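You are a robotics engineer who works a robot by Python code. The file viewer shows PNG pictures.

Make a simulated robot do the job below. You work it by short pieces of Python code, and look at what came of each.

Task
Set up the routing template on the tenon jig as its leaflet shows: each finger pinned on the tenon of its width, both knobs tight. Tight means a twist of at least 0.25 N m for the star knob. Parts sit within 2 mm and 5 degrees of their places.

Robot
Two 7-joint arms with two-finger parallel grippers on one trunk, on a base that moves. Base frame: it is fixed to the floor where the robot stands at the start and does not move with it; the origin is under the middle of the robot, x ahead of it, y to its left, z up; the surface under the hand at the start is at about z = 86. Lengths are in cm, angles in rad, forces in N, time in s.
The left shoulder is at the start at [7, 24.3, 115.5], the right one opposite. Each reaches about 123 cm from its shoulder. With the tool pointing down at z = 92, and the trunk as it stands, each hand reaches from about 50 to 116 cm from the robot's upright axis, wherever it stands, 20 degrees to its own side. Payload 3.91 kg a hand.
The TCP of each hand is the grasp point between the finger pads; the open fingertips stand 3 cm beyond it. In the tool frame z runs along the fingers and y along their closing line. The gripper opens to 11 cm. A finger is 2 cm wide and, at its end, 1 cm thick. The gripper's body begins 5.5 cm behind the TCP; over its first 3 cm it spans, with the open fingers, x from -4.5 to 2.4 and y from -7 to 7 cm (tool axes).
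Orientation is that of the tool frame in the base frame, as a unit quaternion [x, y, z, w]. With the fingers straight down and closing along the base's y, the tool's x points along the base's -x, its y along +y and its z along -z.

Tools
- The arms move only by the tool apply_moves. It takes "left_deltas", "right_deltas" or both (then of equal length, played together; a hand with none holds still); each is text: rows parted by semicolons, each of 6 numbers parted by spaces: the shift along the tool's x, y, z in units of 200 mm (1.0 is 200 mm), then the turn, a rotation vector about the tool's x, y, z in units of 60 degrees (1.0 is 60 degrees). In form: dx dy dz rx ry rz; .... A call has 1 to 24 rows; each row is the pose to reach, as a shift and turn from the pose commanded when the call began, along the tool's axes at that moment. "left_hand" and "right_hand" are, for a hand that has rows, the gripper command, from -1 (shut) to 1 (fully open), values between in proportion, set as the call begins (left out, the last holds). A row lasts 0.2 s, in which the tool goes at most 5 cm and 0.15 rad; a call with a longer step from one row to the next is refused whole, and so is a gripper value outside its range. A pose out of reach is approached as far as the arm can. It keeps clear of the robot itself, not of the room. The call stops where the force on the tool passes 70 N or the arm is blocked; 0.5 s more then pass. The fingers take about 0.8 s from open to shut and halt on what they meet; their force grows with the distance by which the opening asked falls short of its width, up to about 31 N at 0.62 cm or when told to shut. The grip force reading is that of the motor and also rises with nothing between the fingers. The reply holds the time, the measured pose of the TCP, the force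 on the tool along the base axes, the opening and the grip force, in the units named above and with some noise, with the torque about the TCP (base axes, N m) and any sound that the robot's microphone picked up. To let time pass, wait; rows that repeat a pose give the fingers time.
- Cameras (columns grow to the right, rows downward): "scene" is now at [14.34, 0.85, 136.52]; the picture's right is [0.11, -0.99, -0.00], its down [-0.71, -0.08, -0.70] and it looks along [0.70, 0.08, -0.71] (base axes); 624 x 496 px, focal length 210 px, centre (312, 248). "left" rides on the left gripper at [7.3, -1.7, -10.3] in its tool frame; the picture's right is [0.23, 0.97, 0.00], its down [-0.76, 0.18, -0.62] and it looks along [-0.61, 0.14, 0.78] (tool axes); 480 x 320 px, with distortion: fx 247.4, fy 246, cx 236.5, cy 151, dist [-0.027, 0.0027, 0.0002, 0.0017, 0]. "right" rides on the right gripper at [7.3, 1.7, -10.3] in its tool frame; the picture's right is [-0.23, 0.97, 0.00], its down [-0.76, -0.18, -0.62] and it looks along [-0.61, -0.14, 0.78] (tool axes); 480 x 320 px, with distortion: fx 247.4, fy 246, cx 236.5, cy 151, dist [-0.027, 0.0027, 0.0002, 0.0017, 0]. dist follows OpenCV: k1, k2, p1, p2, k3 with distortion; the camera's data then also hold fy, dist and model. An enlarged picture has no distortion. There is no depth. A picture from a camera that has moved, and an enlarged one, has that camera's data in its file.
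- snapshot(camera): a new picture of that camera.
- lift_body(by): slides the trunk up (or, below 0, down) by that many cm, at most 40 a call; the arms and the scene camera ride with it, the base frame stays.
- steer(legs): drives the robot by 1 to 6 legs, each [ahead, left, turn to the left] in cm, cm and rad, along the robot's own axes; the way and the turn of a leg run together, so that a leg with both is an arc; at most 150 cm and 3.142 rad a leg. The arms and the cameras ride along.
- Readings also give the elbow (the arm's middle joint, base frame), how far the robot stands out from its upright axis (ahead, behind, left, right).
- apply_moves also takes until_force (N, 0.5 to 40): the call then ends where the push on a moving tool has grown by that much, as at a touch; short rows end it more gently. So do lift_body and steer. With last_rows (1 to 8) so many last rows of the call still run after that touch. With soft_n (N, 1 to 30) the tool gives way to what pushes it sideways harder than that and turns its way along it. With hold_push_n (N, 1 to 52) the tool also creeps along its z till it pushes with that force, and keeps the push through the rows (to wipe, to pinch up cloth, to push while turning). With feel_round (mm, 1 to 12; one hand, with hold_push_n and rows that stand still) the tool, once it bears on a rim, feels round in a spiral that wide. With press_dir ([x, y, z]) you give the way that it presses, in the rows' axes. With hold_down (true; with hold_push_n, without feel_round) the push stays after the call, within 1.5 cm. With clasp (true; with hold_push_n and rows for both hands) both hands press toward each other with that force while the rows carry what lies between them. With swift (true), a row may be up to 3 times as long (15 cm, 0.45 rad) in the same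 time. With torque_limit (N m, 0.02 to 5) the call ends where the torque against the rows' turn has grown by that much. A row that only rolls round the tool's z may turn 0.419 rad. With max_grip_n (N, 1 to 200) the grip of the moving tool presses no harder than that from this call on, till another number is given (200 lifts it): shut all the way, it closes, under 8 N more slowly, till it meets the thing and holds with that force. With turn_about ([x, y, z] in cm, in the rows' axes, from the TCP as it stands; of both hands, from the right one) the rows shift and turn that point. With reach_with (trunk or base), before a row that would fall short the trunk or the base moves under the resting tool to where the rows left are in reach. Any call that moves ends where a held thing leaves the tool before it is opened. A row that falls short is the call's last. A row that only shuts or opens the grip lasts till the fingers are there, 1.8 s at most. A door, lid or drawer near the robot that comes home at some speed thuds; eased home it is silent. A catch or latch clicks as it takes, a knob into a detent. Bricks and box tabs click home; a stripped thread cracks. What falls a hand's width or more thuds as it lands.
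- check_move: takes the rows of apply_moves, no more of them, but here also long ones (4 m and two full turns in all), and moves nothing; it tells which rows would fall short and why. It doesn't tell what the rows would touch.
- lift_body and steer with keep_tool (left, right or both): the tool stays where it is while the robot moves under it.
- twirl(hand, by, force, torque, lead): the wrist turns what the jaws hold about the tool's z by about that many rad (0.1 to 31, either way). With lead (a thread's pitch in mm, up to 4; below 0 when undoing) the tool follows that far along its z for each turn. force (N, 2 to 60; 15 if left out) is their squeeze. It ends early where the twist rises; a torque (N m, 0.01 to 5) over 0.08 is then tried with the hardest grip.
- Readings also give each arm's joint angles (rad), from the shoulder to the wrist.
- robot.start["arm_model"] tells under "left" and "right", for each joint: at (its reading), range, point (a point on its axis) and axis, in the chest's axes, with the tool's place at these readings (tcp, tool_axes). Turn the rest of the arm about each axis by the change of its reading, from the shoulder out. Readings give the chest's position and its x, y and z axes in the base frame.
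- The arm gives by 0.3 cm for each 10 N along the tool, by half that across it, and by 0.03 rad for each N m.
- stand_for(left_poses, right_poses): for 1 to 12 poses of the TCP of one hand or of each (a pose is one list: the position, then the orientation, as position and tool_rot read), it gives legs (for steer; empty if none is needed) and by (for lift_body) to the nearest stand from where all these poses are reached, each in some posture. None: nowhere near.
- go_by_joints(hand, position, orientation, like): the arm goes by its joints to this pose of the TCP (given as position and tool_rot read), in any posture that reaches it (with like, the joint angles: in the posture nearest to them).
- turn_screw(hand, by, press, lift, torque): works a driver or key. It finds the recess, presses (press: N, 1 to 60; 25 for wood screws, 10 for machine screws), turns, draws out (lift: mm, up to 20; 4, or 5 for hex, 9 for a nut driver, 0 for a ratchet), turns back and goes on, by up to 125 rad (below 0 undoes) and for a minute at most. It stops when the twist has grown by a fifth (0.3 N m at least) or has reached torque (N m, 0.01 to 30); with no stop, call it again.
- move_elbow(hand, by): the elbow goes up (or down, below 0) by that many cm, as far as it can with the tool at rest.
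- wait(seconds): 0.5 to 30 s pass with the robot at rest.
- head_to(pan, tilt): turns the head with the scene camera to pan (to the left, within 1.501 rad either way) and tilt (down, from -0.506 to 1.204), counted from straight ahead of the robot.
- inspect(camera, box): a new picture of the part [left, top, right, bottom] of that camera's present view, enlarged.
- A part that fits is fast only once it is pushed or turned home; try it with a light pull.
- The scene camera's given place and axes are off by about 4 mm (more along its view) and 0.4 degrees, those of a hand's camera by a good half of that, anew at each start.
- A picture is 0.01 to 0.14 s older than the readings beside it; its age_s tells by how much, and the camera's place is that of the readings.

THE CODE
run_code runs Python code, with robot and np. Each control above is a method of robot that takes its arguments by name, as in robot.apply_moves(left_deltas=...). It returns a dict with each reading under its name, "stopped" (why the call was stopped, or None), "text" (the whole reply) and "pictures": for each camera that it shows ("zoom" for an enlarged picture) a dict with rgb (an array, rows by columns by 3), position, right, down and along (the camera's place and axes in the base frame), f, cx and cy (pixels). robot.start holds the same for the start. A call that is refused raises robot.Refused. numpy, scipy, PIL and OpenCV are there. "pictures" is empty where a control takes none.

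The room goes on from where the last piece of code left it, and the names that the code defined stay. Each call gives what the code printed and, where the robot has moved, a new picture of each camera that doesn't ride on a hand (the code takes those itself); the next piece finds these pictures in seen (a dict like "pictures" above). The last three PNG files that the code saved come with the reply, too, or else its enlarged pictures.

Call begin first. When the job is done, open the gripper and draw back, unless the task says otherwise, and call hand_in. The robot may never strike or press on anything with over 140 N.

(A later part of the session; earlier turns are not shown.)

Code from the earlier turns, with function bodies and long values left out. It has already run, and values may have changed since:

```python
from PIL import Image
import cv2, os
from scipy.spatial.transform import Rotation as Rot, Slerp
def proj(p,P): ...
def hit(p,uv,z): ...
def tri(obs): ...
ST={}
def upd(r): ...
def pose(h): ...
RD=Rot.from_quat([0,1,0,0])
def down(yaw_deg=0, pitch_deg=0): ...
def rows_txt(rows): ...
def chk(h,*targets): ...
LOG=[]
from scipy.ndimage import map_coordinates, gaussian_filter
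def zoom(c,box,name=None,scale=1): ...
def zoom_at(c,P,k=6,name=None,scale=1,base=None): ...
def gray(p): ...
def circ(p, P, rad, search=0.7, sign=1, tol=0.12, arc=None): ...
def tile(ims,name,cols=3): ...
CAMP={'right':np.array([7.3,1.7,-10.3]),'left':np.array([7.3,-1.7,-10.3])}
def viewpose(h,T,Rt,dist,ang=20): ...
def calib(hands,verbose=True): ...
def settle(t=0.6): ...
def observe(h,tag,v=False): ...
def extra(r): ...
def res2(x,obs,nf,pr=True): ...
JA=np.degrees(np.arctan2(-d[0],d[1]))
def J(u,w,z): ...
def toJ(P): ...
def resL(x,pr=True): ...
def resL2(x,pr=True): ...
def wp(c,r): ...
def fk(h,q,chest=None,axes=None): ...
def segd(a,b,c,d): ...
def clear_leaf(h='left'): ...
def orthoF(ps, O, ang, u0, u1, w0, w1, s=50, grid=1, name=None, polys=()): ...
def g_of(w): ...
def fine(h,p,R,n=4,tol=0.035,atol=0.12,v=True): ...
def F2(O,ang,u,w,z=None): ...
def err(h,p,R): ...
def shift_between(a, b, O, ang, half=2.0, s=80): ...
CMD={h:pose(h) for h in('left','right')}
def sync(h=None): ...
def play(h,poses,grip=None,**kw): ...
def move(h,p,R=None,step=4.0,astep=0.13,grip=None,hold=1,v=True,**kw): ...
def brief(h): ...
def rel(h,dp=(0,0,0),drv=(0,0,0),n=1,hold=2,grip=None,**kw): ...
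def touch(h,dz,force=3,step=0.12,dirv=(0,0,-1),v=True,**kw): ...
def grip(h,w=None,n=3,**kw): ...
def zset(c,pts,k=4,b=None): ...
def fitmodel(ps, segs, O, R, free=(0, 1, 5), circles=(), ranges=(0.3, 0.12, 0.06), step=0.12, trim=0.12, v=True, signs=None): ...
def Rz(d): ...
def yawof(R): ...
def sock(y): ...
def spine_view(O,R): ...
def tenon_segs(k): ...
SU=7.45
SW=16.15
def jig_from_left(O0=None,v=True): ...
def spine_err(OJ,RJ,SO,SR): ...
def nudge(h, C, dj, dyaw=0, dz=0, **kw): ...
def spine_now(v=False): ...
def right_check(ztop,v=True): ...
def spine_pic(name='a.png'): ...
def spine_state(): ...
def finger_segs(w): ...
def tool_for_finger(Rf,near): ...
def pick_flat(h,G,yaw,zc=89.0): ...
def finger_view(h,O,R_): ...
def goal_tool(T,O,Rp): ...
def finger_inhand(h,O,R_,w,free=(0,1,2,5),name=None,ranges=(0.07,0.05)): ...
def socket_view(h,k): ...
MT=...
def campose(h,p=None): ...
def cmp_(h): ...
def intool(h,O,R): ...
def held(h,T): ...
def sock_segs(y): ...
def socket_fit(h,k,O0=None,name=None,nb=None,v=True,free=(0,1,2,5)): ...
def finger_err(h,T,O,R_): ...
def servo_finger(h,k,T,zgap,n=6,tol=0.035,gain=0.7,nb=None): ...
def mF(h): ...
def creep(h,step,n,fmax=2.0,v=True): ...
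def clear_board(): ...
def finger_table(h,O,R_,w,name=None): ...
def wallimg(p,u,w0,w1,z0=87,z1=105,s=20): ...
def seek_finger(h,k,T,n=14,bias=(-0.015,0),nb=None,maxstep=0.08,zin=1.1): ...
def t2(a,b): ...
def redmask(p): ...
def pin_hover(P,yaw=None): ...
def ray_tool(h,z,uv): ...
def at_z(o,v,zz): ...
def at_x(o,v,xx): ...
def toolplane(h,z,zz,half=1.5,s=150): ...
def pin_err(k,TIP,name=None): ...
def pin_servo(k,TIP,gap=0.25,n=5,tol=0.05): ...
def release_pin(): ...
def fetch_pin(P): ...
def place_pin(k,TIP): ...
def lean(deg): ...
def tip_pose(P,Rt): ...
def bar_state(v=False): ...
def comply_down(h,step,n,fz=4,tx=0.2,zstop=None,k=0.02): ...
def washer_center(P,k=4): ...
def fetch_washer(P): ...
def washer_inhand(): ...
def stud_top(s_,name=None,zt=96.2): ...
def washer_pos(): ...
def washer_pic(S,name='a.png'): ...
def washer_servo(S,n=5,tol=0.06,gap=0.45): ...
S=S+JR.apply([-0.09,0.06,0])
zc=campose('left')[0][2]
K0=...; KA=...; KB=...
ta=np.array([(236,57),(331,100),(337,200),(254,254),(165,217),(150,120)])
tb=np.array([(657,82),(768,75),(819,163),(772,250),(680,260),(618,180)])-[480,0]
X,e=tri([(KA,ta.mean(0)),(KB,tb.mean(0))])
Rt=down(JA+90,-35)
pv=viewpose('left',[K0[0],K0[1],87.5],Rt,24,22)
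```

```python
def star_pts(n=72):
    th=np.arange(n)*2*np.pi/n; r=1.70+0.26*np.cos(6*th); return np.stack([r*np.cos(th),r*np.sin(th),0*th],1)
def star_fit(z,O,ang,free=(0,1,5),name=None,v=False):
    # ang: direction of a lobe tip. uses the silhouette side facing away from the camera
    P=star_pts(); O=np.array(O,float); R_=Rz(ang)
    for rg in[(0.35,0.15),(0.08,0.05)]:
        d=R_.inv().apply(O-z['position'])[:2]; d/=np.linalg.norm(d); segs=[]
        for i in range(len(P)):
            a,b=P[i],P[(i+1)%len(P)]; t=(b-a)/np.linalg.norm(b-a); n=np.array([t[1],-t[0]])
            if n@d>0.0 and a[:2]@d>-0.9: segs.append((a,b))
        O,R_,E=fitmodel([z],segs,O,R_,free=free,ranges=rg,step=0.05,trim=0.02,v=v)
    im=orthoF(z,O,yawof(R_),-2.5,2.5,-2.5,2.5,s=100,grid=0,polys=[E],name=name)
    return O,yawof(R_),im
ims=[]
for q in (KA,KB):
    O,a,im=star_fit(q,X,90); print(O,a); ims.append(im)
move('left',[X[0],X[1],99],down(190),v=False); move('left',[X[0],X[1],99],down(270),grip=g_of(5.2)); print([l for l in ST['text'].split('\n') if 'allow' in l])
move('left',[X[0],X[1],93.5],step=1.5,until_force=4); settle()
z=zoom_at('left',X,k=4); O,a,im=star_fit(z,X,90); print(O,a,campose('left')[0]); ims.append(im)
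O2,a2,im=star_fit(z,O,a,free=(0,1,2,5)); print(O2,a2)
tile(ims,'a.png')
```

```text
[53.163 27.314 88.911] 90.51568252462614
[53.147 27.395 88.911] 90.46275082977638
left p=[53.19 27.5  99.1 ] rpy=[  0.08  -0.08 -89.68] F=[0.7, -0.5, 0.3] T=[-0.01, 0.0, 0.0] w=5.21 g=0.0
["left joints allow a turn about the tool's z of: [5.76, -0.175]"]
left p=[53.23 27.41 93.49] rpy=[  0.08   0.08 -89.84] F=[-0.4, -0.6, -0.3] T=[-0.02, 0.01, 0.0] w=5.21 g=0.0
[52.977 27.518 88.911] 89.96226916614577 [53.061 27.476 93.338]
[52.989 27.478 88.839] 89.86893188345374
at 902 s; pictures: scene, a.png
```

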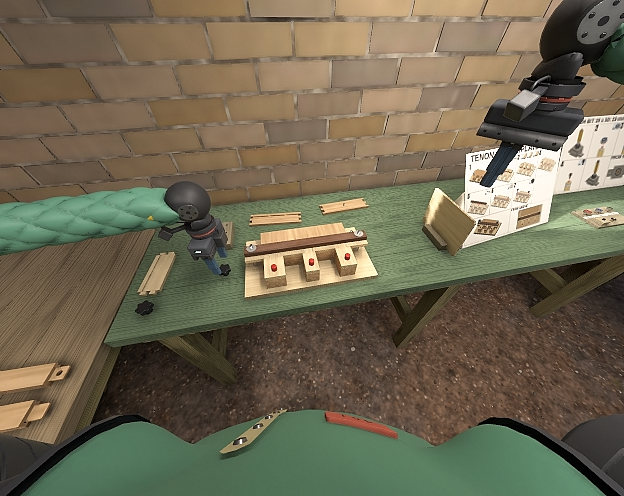

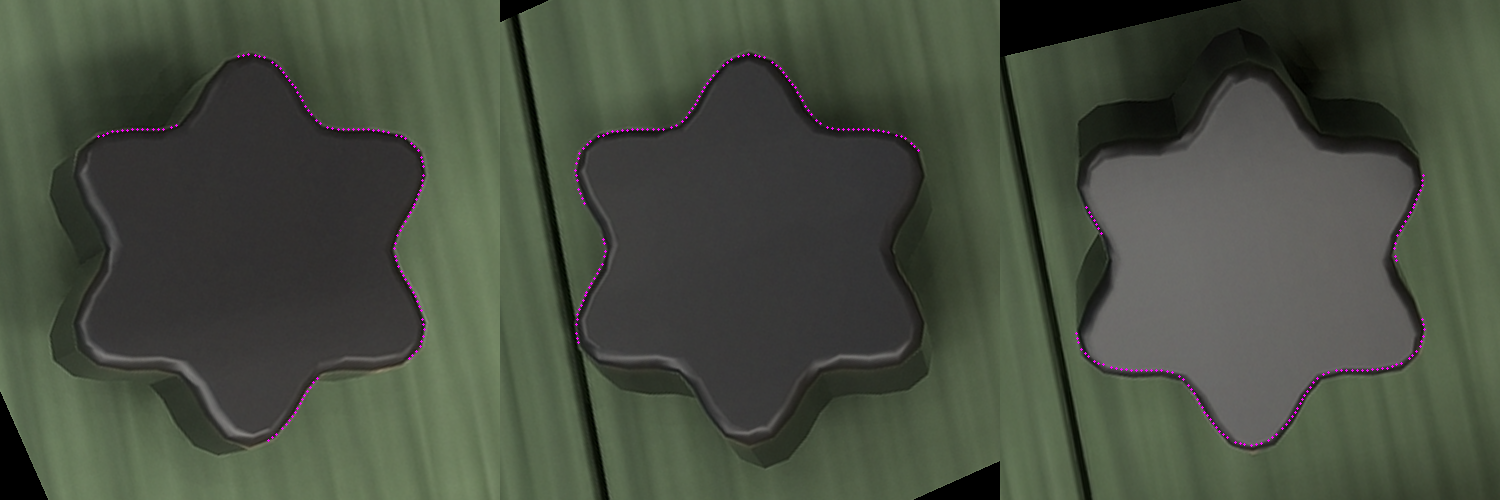

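```python
def fetch_knob(O,a):
    p=campose('left')[0]; d=O-p; rel('left',[d[0]*.8,d[1]*.8,0])
    rel('left',[0,0,90.45-CMD['left'][0][2]],n=8,until_force=4); settle(); print(brief('left'))
    for i in range(3):
        z=zoom_at('left',O,k=4); O,a,im=star_fit(z,O,a); p=campose('left',z)[0]; d=O-p; print('knob-tool',d,a)
        if abs(d[:2]).max()<0.07: break
        if i<2: rel('left',[d[0]*.6,d[1]*.6,0]); settle(0.5)
    T=intool('left',O,Rz(a))
    grip('left',None,n=8,max_grip_n=6); grip('left',None,n=4,max_grip_n=200)
    rel('left',[0,0,3],n=5); settle(); print(brief('left'),mF('left'))
    O,R_=held('left',T); z=zoom_at('left',O,k=4); O,a,im=star_fit(z,O,yawof(R_),name='a.png'); T=intool('left',O,Rz(a)); print('in tool',T[0],a-yawof(campose('left')[1]))
    return T
KT=fetch_knob(O,a)
zoom_at('scene',pose('left')[0]-[0,0,3],name='b.png',scale=1.5);
```

```text
left p=[53.15 27.36 90.5 ] rpy=[  0.08  -0.08 -89.84] F=[0.5, 0.6, -0.6] T=[-0.01, 0.01, 0.03] w=5.21 g=0.0
knob-tool [-0.112  0.198 -1.354] 90.23551832179295
knob-tool [ 0.076 -0.01  -1.461] 89.93681932515051
knob-tool [-0.035  0.073 -1.368] 90.15792775050416
grip left p=[53.11 27.43 90.37] rpy=[  0.16   0.16 -89.68] F=[0.5, -0.3, 0.2] T=[0.02, 0.0, -0.02] w=3.59 g=7.5 []
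grip left p=[53.11 27.48 90.37] rpy=[  0.08   0.08 -89.84] F=[0.1, -0.2, 1.0] T=[-0.03, 0.02, 0.02] w=3.47 g=29.9 []
left p=[53.22 27.54 93.45] rpy=[  0.16  -0.   -89.84] F=[0.0, -0.1, 0.6] T=[0.0, 0.0, -0.01] w=3.47 g=30.1 [ 0.17 -0.1  -0.24]
in tool [ 0.031 -0.076  1.368] -0.4067622256055472
at 914 s; pictures: scene, a.png, b.png
```

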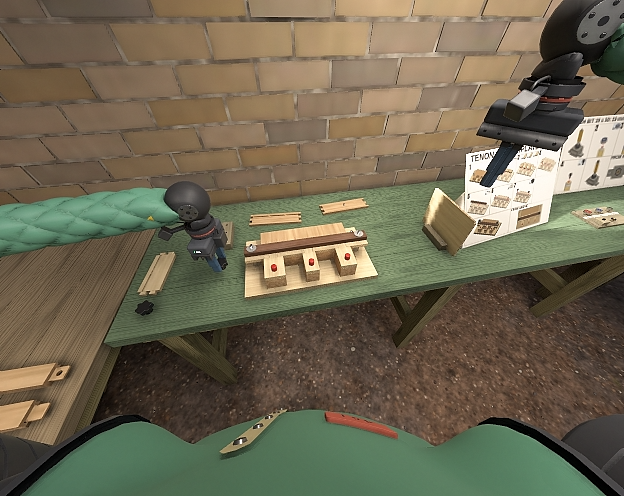

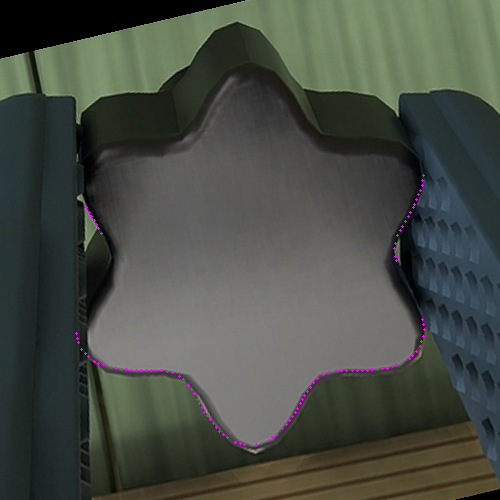

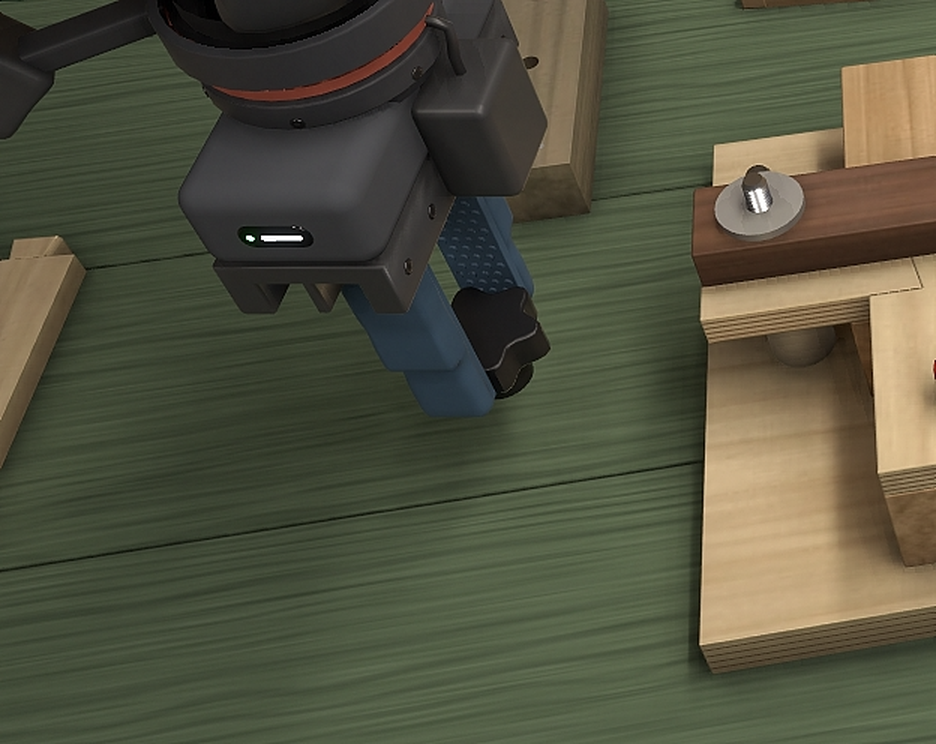

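```python
KB_=np.array([0.0,0.0,4.41])
SR_=J(7.47,-16.15,96.2)
p=CMD['left'][0]; move('left',[p[0],p[1],106],step=3,v=False)
move('left',SR_+[0,0,9],down(270)); print([l for l in ST['text'].split('\n') if 'allow' in l])
move('left',SR_+[0,0,5.2],step=1,until_force=4); settle()
Rt=down(60,-48); pv=viewpose('right',SR_,Rt,33,17); print(pv,chk('right',(pv,Rt)))
```

```text
left p=[ 61.89 -13.41 105.45] rpy=[  0.    -0.16 -90.  ] F=[-1.0, 0.2, 0.1] T=[0.0, 0.0, 0.02] w=3.47 g=29.8
["left joints allow a turn about the tool's z of: [6.109, -0.524]"]
left p=[ 61.7  -13.89 101.49] rpy=[  0.   0. -90.] F=[-0.2, -0.3, -0.5] T=[-0.04, 0.0, -0.01] w=3.47 g=29.5
[ 53.108 -28.832 108.679] right hand would fall short: row 1 (row 1: joint 7 at its end (1 is at the shoulder); short by 1.5 cm and 0.227 rad; another posture of the arm reaches the last pose; with reach_with the robot looks for a place from which the rows are in reach)
at 921 s; pictures: scene
```

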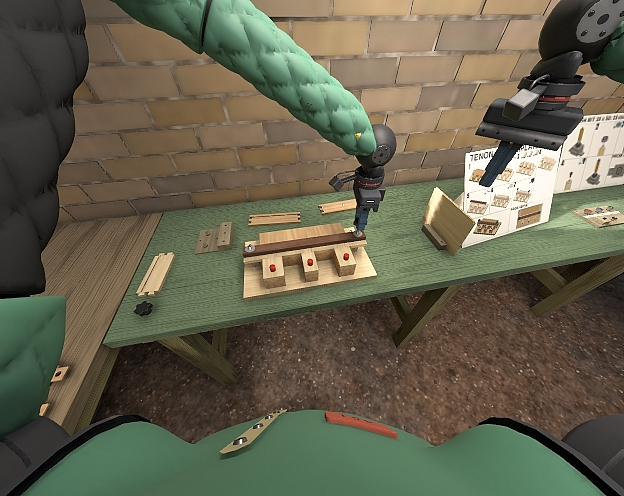

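```python
def side_options(S,az,dist,dep):
    cam=S+dist*np.array([-np.cos(np.radians(az))*np.cos(np.radians(dep)),-np.sin(np.radians(az))*np.cos(np.radians(dep)),np.sin(np.radians(dep))])
    out=[]
    for y in (25,35,45):
        for pt in (-25,-35,-45):
            Rt=down(y,pt); d=MT['right']@Rt.inv().apply(S-cam); uv=np.array([236.5+247*d[0]/d[2],151+246*d[1]/d[2]]); pv=cam-Rt.apply(CAMP['right'])
            if 280<uv[0]<440 and 25<uv[1]<140:
                t=chk('right',(pv,Rt)); print(y,pt,uv.round(),pv.round(1),round(np.linalg.norm((pv-S)[:2]),1),t[:70]); 
                if 'every' in t: out.append((pv,Rt))
    return out
opts=side_options(SR_,68,34,24)
```

```text
35 -25 [425. 113.] [ 60.1 -37.7 103.8] 24.0 every row is in reach
35 -35 [420.  65.] [ 60.9 -37.2 105.8] 23.4 every row is in reach
45 -25 [373. 133.] [ 59.1 -36.  103.8] 22.4 right hand would fall short: row 1 (row 1: joint 7 at its end (1 is at
45 -35 [365.  87.] [ 59.8 -35.4 105.8] 21.7 right hand would fall short: row 1 (row 1: joint 7 at its end (1 is at
45 -45 [361.  38.] [ 60.2 -35.  107.9] 21.3 right hand would fall short: row 1 (row 1: joint 7 at its end (1 is at
at 921 s; pictures: scene
```

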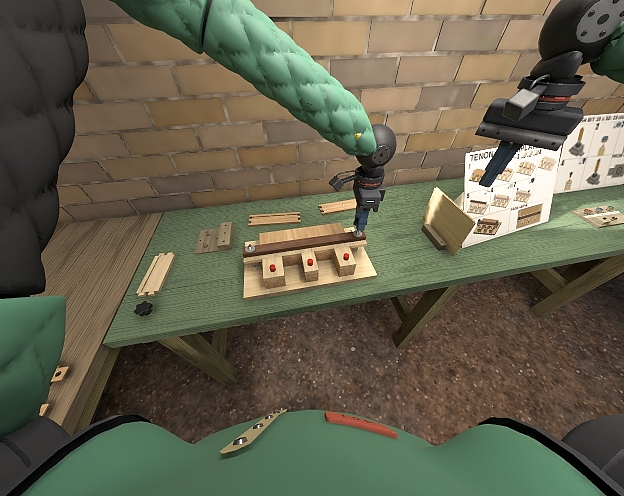

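```python
pv,Rt=opts[1]
move('right',pv+[-4,0,8],Rt); move('right',pv,Rt,step=2,until_force=5); settle(); print(clear_leaf('right'),clear_board())
z=zoom_at('right',SR_+[0,0,0.5],k=6,name='a.png',scale=2)
zoom_at('scene',SR_,name='b.png'); zl=zoom('left',[170,20,310,130],'c.png',2)
```

```text
right p=[ 56.76 -37.12 113.73] rpy=[  0.34 -35.02  34.94] F=[-0.7, -0.8, -0.1] T=[0.0, 0.01, 0.0] w=0.01 g=23.8
right p=[ 60.78 -37.33 105.85] rpy=[  0.6  -34.93  34.59] F=[-0.5, -0.2, 0.3] T=[0.03, -0.01, 0.0] w=0.01 g=23.5
14.6 22.3
at 928 s; pictures: scene, a.png, b.png, c.png
```

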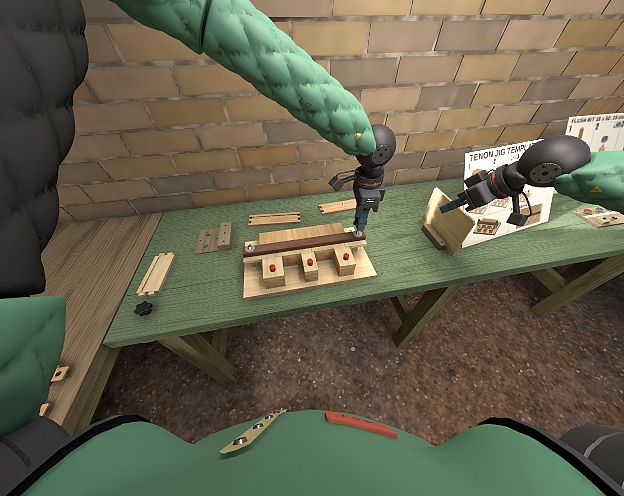

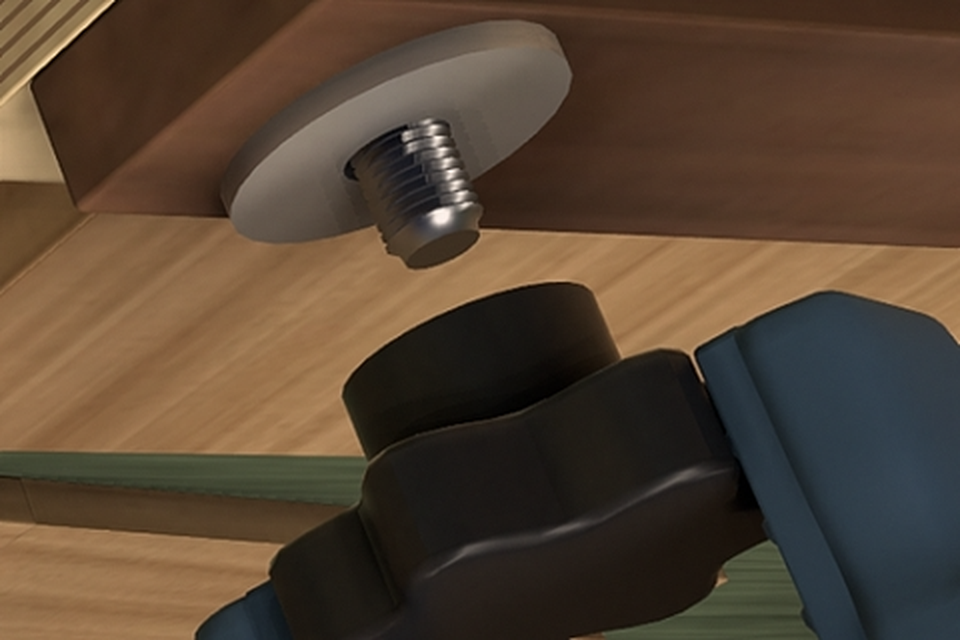

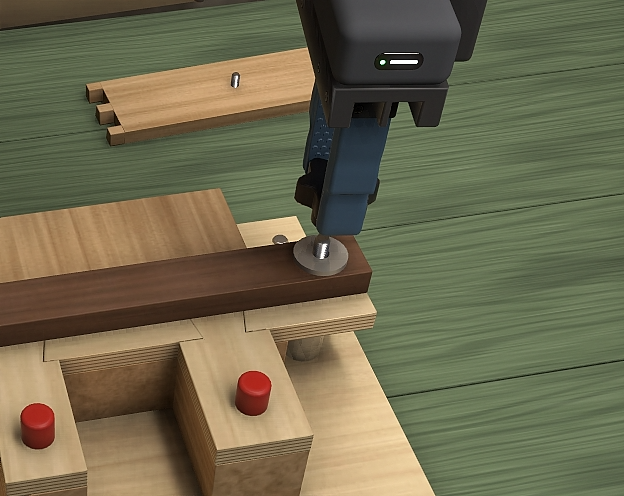

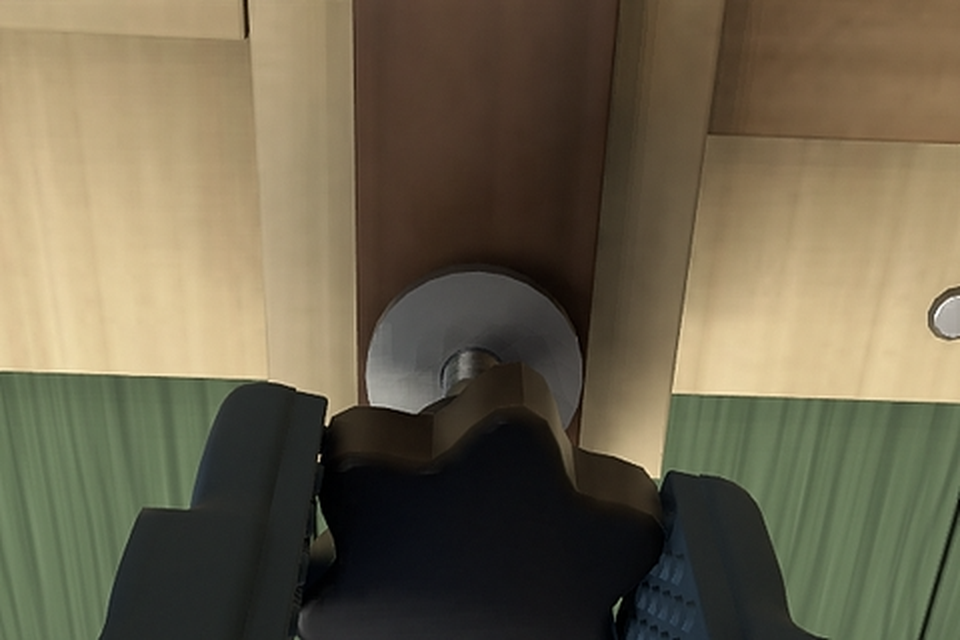

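```python
def vplane(z,S,half=2.6,z0=-2.2,z1=3.2,s=120,grid=True):
    d=(S-z['position'])[:2]; d/=np.linalg.norm(d); t=np.array([d[1],-d[0],0])   # picture right
    A_,Z_=np.meshgrid(np.arange(-half,half,1/s),np.arange(z1,z0,-1/s))
    uv=proj(z,(S+A_[...,None]*t+Z_[...,None]*np.array([0,0,1.])).reshape(-1,3)).reshape(*A_.shape,2).astype(np.float32)
    im=cv2.remap(np.asarray(z['rgb']).astype(np.uint8),uv[...,0],uv[...,1],cv2.INTER_CUBIC)
    im=(255*(im/255.)**0.65).astype(np.uint8); raw=im.copy()
    if grid:
        ov=im.copy()
        for a in np.arange(-2,2.1,.5): cv2.line(ov,(int(round((a+half)*s)),0),(int(round((a+half)*s)),im.shape[0]),(0,255,255),1)
        for a in np.arange(-2,3.1,.5): cv2.line(ov,(0,int(round((z1-a)*s))),(im.shape[1],int(round((z1-a)*s))),(0,255,255),1)
        im=cv2.addWeighted(ov,.25,im,.75,0)
    return im,t,raw
def own_washer(s_,zt=94.8):
    P=J(SU,s_*SW,zt); z=zoom_at('left',P,k=4.5); p,Rt_=campose('left',z); yw=yawof(Rt_)
    c=circ(z,P,1.387,search=.4,sign=0,tol=.04,arc=(yw-85,yw+85))
    O,R_,E=fitmodel([z],[],c[0],Rz(yw),circles=[((0,0),1.387)],free=(0,1),ranges=(.05,),v=False) if False else (c[0],None,None)
    kb=p+Rt_.apply(KB_); e=kb-c[0]; print('knob-washer (base)',e,c[1:]); 
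    ring=[c[0]+1.387*np.array([np.cos(a),np.sin(a),0]) for a in np.linspace(0,6.28,40)]
    return e,orthoF(z,np.r_[kb[:2],zt],0,-2.2,2.2,-2.2,2.2,s=140,grid=.5,polys=[ring])
rel('left',[0,0,-0.6],n=3,until_force=3); settle()
z=zoom_at('right',SR_+[0,0,0.5],k=6); im,t,raw=vplane(z,SR_); print('right in picture =',t)
e,im2=own_washer(-1); tile([im,im2],'a.png')
```

```text
right in picture = [ 0.925 -0.38   0.   ]
knob-washer (base) [0.036 0.162 1.454] (np.float64(1.421), 0.0052, 6.7)
at 930 s; pictures: scene, a.png
```

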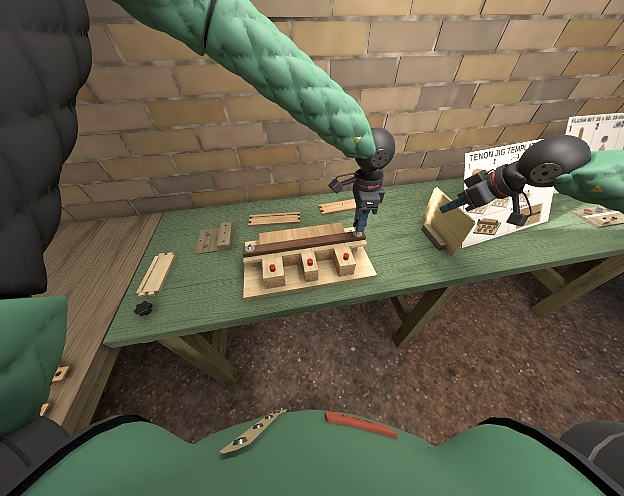

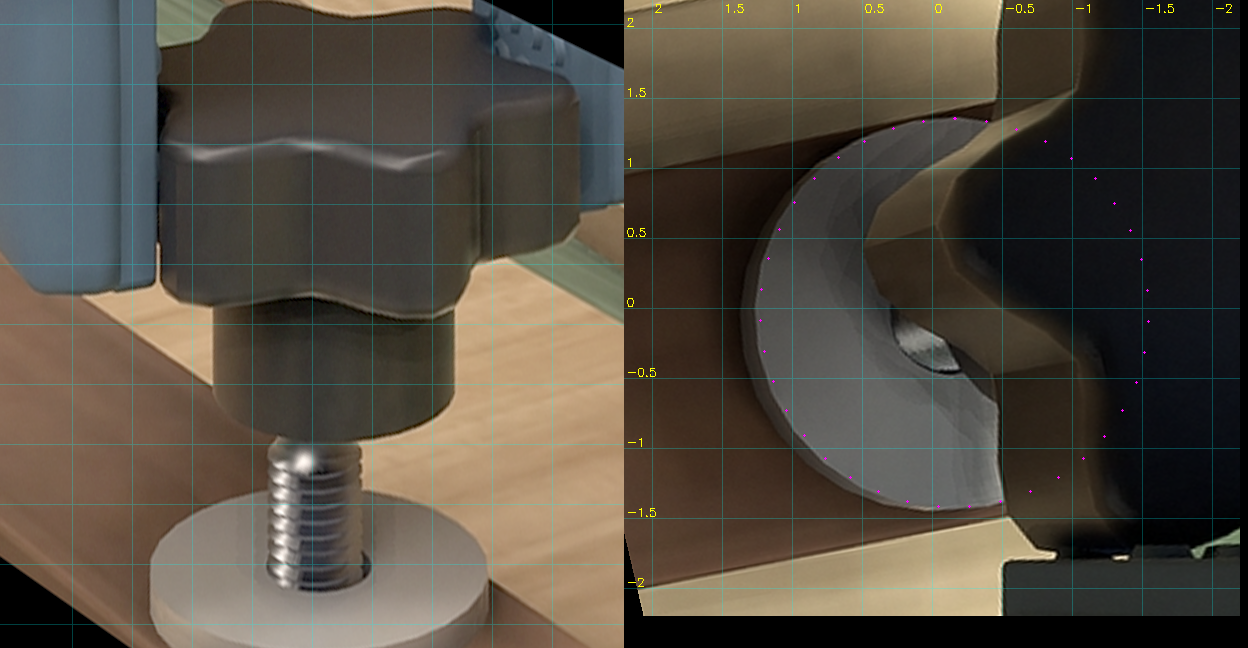

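```python
def edges_at(raw,row0,row1,c0,c1):
    g=np.log(raw[row0:row1].astype(float).mean(0)+15); gr=np.linalg.norm(np.gradient(gaussian_filter(g,(1.2,0)),axis=0),axis=1)
    return c0+int(np.argmax(gr[c0:c1]))
def side_meas(S,studc=314.5,name=None):
    z=zoom_at('right',S+[0,0,0.5],k=6); im,t,raw=vplane(z,S)
    zb=campose('left')[0][2]-4.41; r0=int(384-(zb-96.35+0.45)*120)
    l=edges_at(raw,r0-15,r0+15,160,250); r_=edges_at(raw,r0-15,r0+15,400,490)
    off=((l+r_)/2-studc)/120; print('hub edges',l,r_,'width %.2f'%((r_-l)/120),'offset along t %.3f'%off)
    if name: Image.fromarray(im).save(name)
    return off,t,im
KB_=np.array([-0.06,0.0,4.41])
for i in range(5):
    off,t,im=side_meas(SR_); e,im2=own_washer(-1,95.08); ey=e[1]-0.035; ex=(off-t[1]*ey)/t[0]; print('   ex %.3f ey %.3f'%(ex,ey))
    if max(abs(ex),abs(ey))<0.05: break
    rel('left',[-.6*ex,-.6*ey,0]); settle(0.5)
tile([im,im2],'a.png')
```

```text
hub edges 213 454 width 2.01 offset along t 0.158
knob-washer (base) [ 0.062 -0.009  1.174] (np.float64(1.409), 0.0044, 6.4)
   ex 0.153 ey -0.044
hub edges 213 454 width 2.01 offset along t 0.158
knob-washer (base) [ 0.067 -0.009  1.174] (np.float64(1.407), 0.005, 6.1)
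   ex 0.153 ey -0.044
hub edges 198 439 width 2.01 offset along t 0.033
knob-washer (base) [-0.033  0.148  1.31 ] (np.float64(1.402), 0.004, 6.5)
   ex 0.082 ey 0.113
hub edges 198 439 width 2.01 offset along t 0.033
knob-washer (base) [-0.041  0.169  1.311] (np.float64(1.423), 0.0056, 6.0)
   ex 0.091 ey 0.134
hub edges 192 434 width 2.02 offset along t -0.013
knob-washer (base) [-0.109 -0.015  1.181] (np.float64(1.408), 0.0062, 6.0)
   ex -0.034 ey -0.050
at 936 s; pictures: scene, a.png
```

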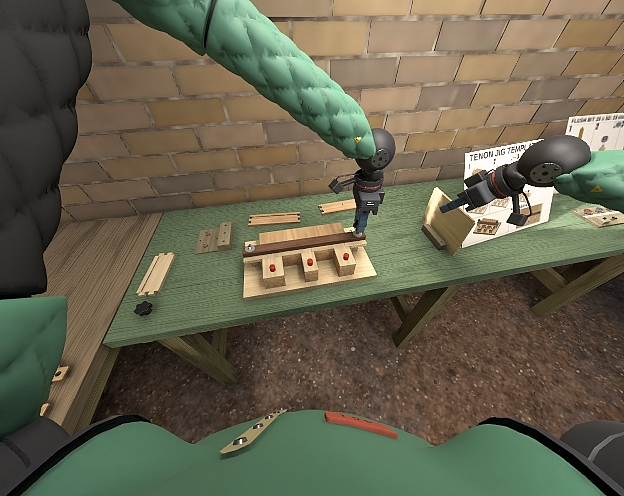

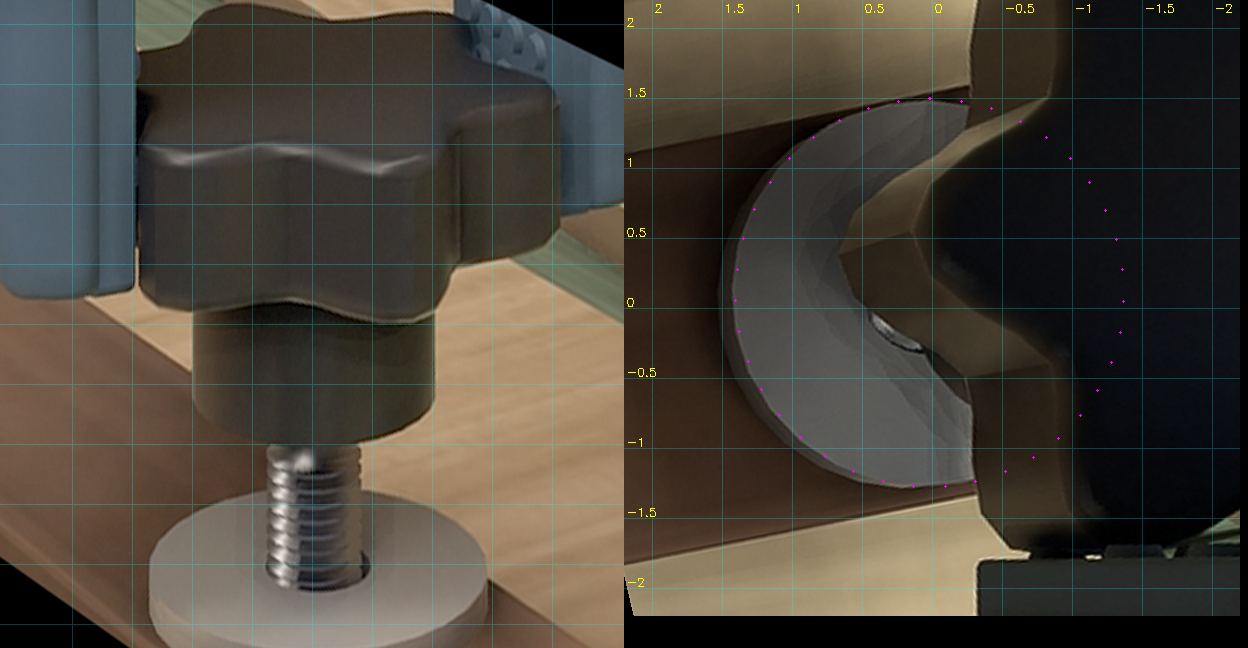

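```python
def hub_row(S,name=None):
    z=zoom_at('right',S+[0,0,0.5],k=6); im,t,raw=vplane(z,S)
    if name: Image.fromarray(im).save(name)
    g=np.log(raw[:,228:240].astype(float).mean(1)+15); gr=np.gradient(gaussian_filter(g.mean(1),1.2))
    r=360+int(np.argmax(gr[360:640])); return r
print(hub_row(SR_))
for i in range(8):
    hitb=creep('left',0.1,1,fmax=3); print('     hub row',hub_row(SR_))
    if hitb: break
off,t,im=side_meas(SR_); e,im2=own_washer(-1,95.08); tile([im,im2],'a.png'); print(brief('left'),extra(ST))
```

```text
497
  z 100.48 F [-0.07  0.03  0.19] T [-0.02, 0.02, -0.01]
     hub row 497
  z 100.41 F [ 0.03  0.07 -0.45] T [0.0, 0.0, -0.02]
     hub row 498
  z 100.53 F [-0.3   0.07  0.04] T [0.03, -0.02, -0.02]
     hub row 498
  z 100.29 F [ 0.   -0.19 -0.58] T [-0.06, 0.04, 0.0]
     hub row 497
  z 100.32 F [-0.29 -0.17  0.78] T [0.01, -0.01, -0.01]
     hub row 498
  z 100.36 F [-0.39  1.03  5.89] T [0.09, 0.01, 0.0]
     hub row 498
hub edges 187 426 width 1.99 offset along t -0.067
knob-washer (base) [-0.161  0.109  0.873] (np.float64(1.413), 0.0049, 6.0)
left p=[ 61.63 -13.64 100.36] rpy=[  0.   0. -90.] F=[0.4, 0.5, 6.7] T=[0.09, 0.01, 0.0] w=3.47 g=30.1 []
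at 943 s; pictures: scene, a.png
```

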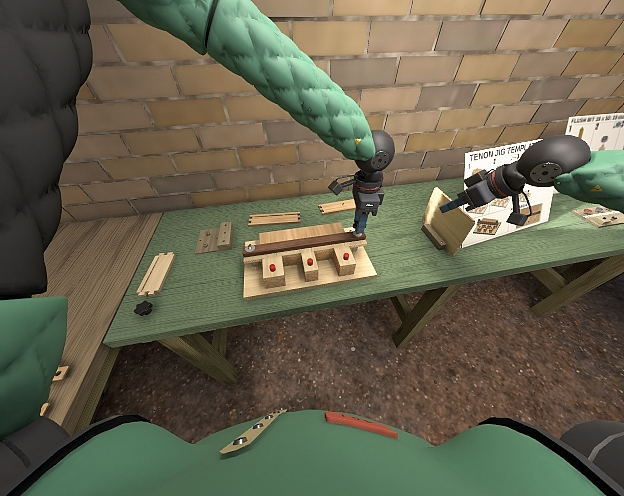

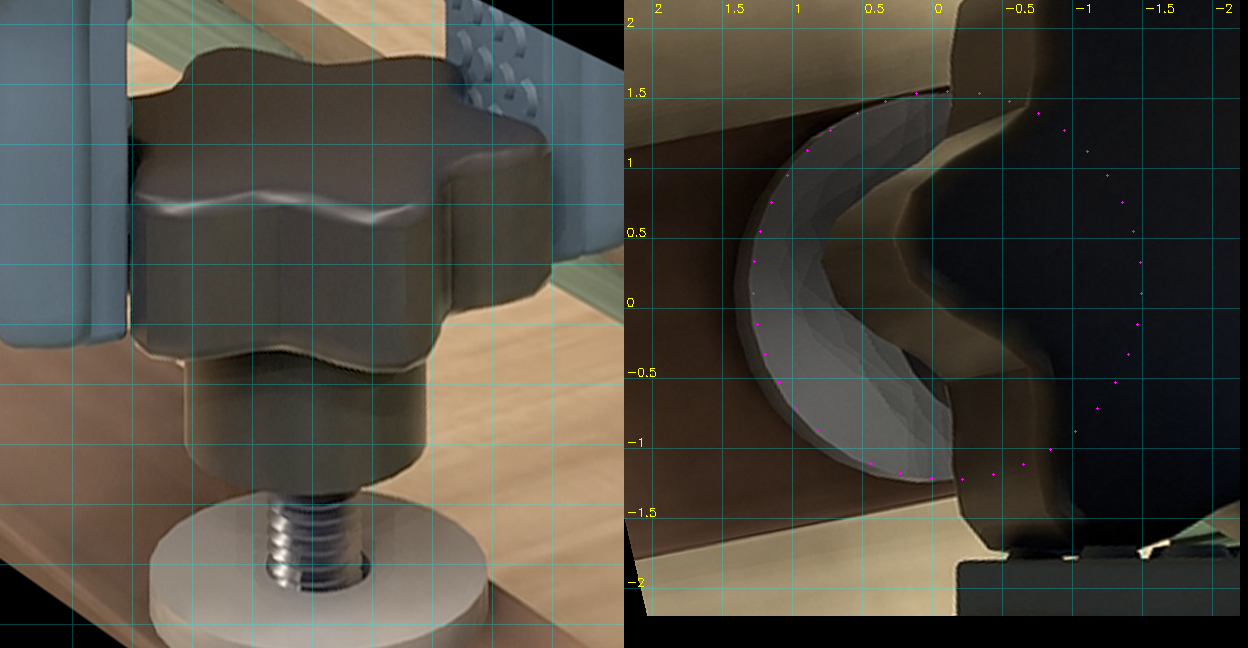

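```python
def hub_z(S,name=None):
    z=zoom_at('right',S+[0,0,0.5],k=6); im,t,raw=vplane(z,S)
    # bottom of the near fingertip is not always there; use the hub's lower edge left of the stud, dark above / lighter below
    g=gaussian_filter(raw[:,345:375].astype(float).mean(2).mean(1),1.0)
    return z,im,raw
ims=[]
for i in range(4):
    off,t,im=side_meas(SR_); e,im2=own_washer(-1,95.08); ey=e[1]-0.035; ex=(off-t[1]*ey)/t[0]; print('   ex %.3f ey %.3f'%(ex,ey),mF('left'),campose('left')[0]); ims.append(im[300:,120:520])
    if max(abs(ex),abs(ey))<0.035: break
    rel('left',[-.6*ex,-.6*ey,0]); settle(0.5)
tile(ims,'a.png',4)
```

```text
hub edges 187 426 width 1.99 offset along t -0.067
knob-washer (base) [-0.161  0.109  0.873] (np.float64(1.413), 0.0052, 6.0)
   ex -0.042 ey 0.074 [-0.39  1.03  5.89] [ 61.623 -13.78  100.363]
hub edges 188 427 width 1.99 offset along t -0.058
knob-washer (base) [-0.15   0.104  0.877] (np.float64(1.415), 0.0049, 5.9)
   ex -0.035 ey 0.069 [-0.67  0.83  4.45] [ 61.629 -13.785 100.367]
hub edges 196 437 width 2.01 offset along t 0.017
knob-washer (base) [-0.124  0.003  0.903] (np.float64(1.415), 0.0051, 6.1)
   ex 0.005 ey -0.032 [-0.51  1.44  3.78] [ 61.542 -13.925 100.393]
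at 945 s; pictures: scene, a.png
```

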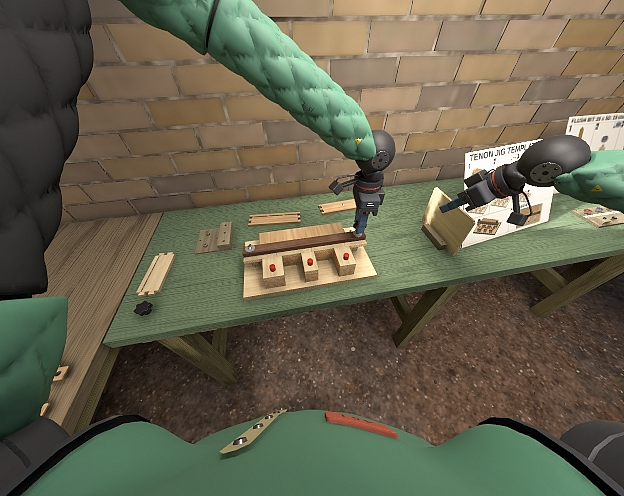

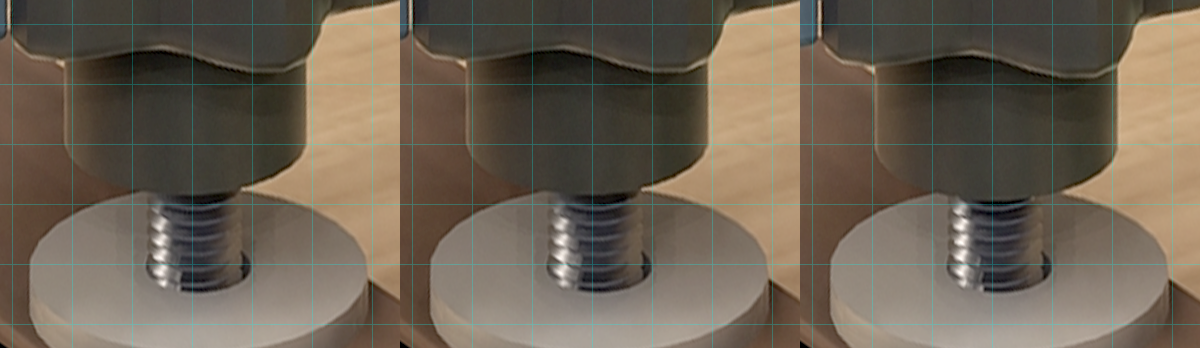

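```python
def roll(h,deg,dz=0.0,n=None,grip=None,hold=1,**kw):
    n=n or min(24-hold,max(1,int(np.ceil(abs(deg)/13))))
    rows=[[0,0,dz*t/20,0,0,deg*t/60] for t in list(np.arange(1,n+1)/n)+[1]*hold]
    a={h+'_deltas':rows_txt(rows)}
    if grip is not None: a[h+'_hand']=float(grip)
    r=upd(robot.apply_moves(**a,**kw)); LOG.append(r['text'])
    p0,R0=CMD[h]; pm,Rm=pose(h)
    if r['stopped']: CMD[h]=(np.r_[p0[:2],pm[2]],down((Rm*RD.inv()).as_euler('xyz',degrees=True)[2]))
    else: CMD[h]=(np.r_[p0[:2],pm[2]] if 'hold_push_n' in kw else p0+R0.apply([0,0,dz]),R0*Rot.from_euler('z',deg,degrees=True))
    print(brief(h),'camz %.2f'%campose(h)[0][2],extra(r)); return r
ims=[]
for i in range(3):
    roll('left',100,hold_push_n=4,torque_limit=0.15); ims.append(vplane(zoom_at('right',SR_+[0,0,0.5],k=6),SR_)[0][200:,100:540])
    if ST['stopped']: break
tile(ims,'a.png',4)
```

```text
left p=[ 61.57 -14.03 100.43] rpy=[  0.13  -0.22 170.24] F=[0.0, 1.4, 3.2] T=[0.04, -0.07, -0.01] w=3.47 g=29.4 camz 100.31 []
left p=[ 61.79 -13.95 100.22] rpy=[-0.12  0.23 70.05] F=[0.0, -2.9, -0.9] T=[-0.15, -0.01, 0.0] w=3.47 g=29.7 camz 100.09 []
left p=[ 61.54 -13.9   99.75] rpy=[ -0.03   0.11 -29.8 ] F=[-5.0, 5.8, 5.1] T=[0.07, 0.26, 0.02] w=3.47 g=29.5 camz 99.58 []
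at 952 s; pictures: scene, a.png
```

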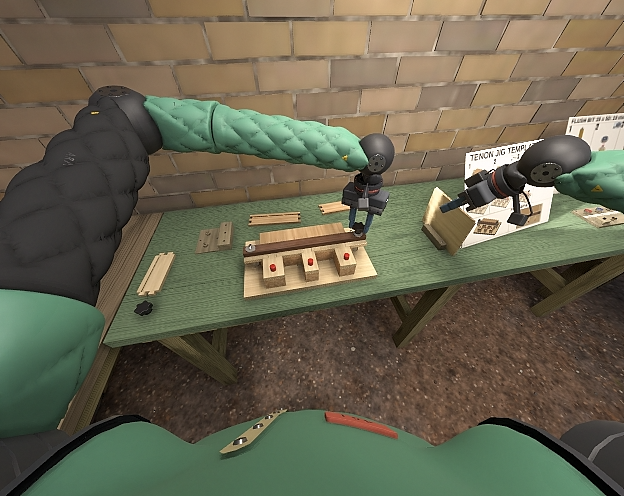

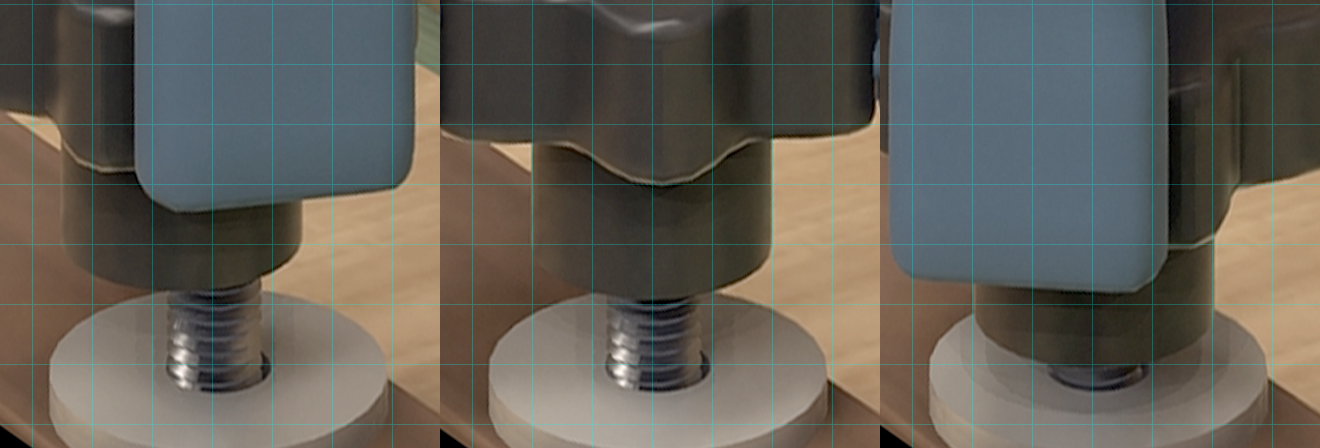

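```python
def relax(h,n=4,fz=None,k=0.012):
    for i in range(n):
        settle(0.5); F=mF(h); print('   F',F,'T',ST[h+'_wrist_torque'],campose(h)[0])
        d=np.r_[np.clip(F[:2]*k,-.1,.1),0 if fz is None else np.clip((F[2]-fz)*0.02,-.1,.1)]
        if abs(F[:2]).max()<1.5 and (fz is None or abs(F[2]-fz)<1.5): break
        rel(h,d)
relax('left',n=5,fz=1)
ims=[vplane(zoom_at('right',SR_+[0,0,0.5],k=6),SR_)[0][200:,100:540]]
for i in range(3):
    rel('left',[0,0,0.08],hold=4); print(mF('left'),campose('left')[0][2])
    if mF('left')[2]<-3: break
ims.append(vplane(zoom_at('right',SR_+[0,0,0.5],k=6),SR_)[0][200:,100:540]); tile(ims,'a.png')
```

```text
F [-4.78  7.6   4.53] T [0.21, 0.1, 0.07] [ 61.57  -13.679  99.586]
   F [-2.05  2.41  1.43] T [0.14, 0.01, 0.0] [ 61.597 -13.826  99.655]
   F [-1.83  2.12  2.16] T [0.17, -0.02, 0.06] [ 61.598 -13.828  99.656]
   F [ 3.23 -1.3   1.48] T [0.18, -0.03, -0.04] [ 61.475 -13.713  99.66 ]
   F [-0.17 -1.16  1.15] T [0.17, -0.07, -0.03] [ 61.48  -13.709  99.655]
[ 0.12 -4.57 -1.25] 99.65543827745314
[ 0.01 -5.62 -4.09] 99.69974827954965
at 959 s; pictures: scene, a.png
```

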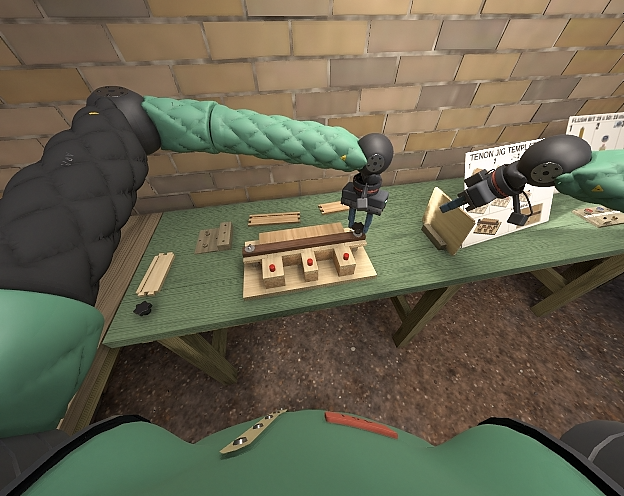

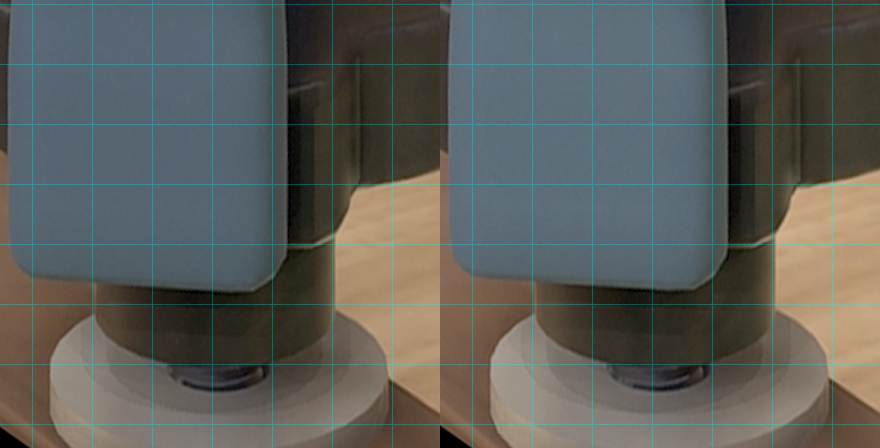

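```python
rel('left',[0,0,-0.16]); relax('left',n=3,fz=0.5)
def yaw_now(h='left'): return (campose(h)[1]*RD.inv()).as_euler('xyz',degrees=True)[2]
def back_stroke(deg=300):
    rel('left',hold=3,grip=g_of(5.0)); roll('left',-deg,n=16,hold=2); rel('left',hold=4,grip=-1); print('regrip',brief('left'))
def sidepic(S): return vplane(zoom_at('right',S+[0,0,0.5],k=6),S)[0][200:,100:540]
ims=[]
for i in range(2):
    back_stroke(); r=roll('left',300,hold_push_n=2,torque_limit=0.15,n=22); ims.append(sidepic(SR_))
    if r['stopped']: break
    relax('left',n=2,fz=0.5)
tile(ims,'a.png')
```

```text
F [-3.66 -0.89 -1.22] T [0.16, -0.32, -0.05] [ 61.607 -13.64   99.7  ]
   F [-1.12 -0.09  1.5 ] T [0.04, -0.03, -0.03] [ 61.602 -13.639  99.693]
left p=[ 61.7  -13.72  99.71] rpy=[ -0.24  -0.08 -89.84] F=[0.8, 0.9, -0.7] T=[0.06, 0.0, 0.0] w=4.98 g=0.0 camz 99.66 []
regrip left p=[ 61.75 -13.97  99.71] rpy=[ -0.08  -0.08 -89.84] F=[6.5, -1.5, -0.2] T=[-0.05, -0.01, 0.0] w=3.48 g=31.3
left p=[ 61.83 -13.87  99.63] rpy=[ -0.11  -0.03 -29.55] F=[4.3, -3.3, 0.3] T=[-0.05, -0.08, 0.04] w=3.48 g=31.4 camz 99.59 []
   F [ 4.19 -3.33  0.77] T [0.0, -0.02, 0.0] [ 61.707 -13.72   99.591]
   F [ 4.01 -3.48  0.65] T [-0.02, -0.03, 0.05] [ 61.708 -13.721  99.582]
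left p=[ 61.61 -13.85  99.51] rpy=[ -0.24  -0.08 -89.76] F=[-0.6, 0.0, 0.2] T=[-0.04, 0.01, 0.03] w=5.00 g=0.1 camz 99.44 []
regrip left p=[ 61.76 -13.99  99.48] rpy=[  0.16  -0.32 -89.68] F=[3.1, -3.4, 0.6] T=[-0.05, -0.01, -0.01] w=3.50 g=31.1
left p=[ 61.74 -13.97  99.45] rpy=[  0.06  -0.22 -29.66] F=[6.4, -1.1, 1.0] T=[0.01, 0.03, 0.0] w=3.50 g=31.4 camz 99.33 []
   F [ 7.12 -0.85  0.87] T [0.03, 0.05, 0.04] [ 61.837 -13.861  99.332]
   F [ 3.68 -0.31  0.8 ] T [0.01, -0.04, 0.05] [ 61.841 -13.864  99.328]
at 990 s; pictures: scene, a.png
```

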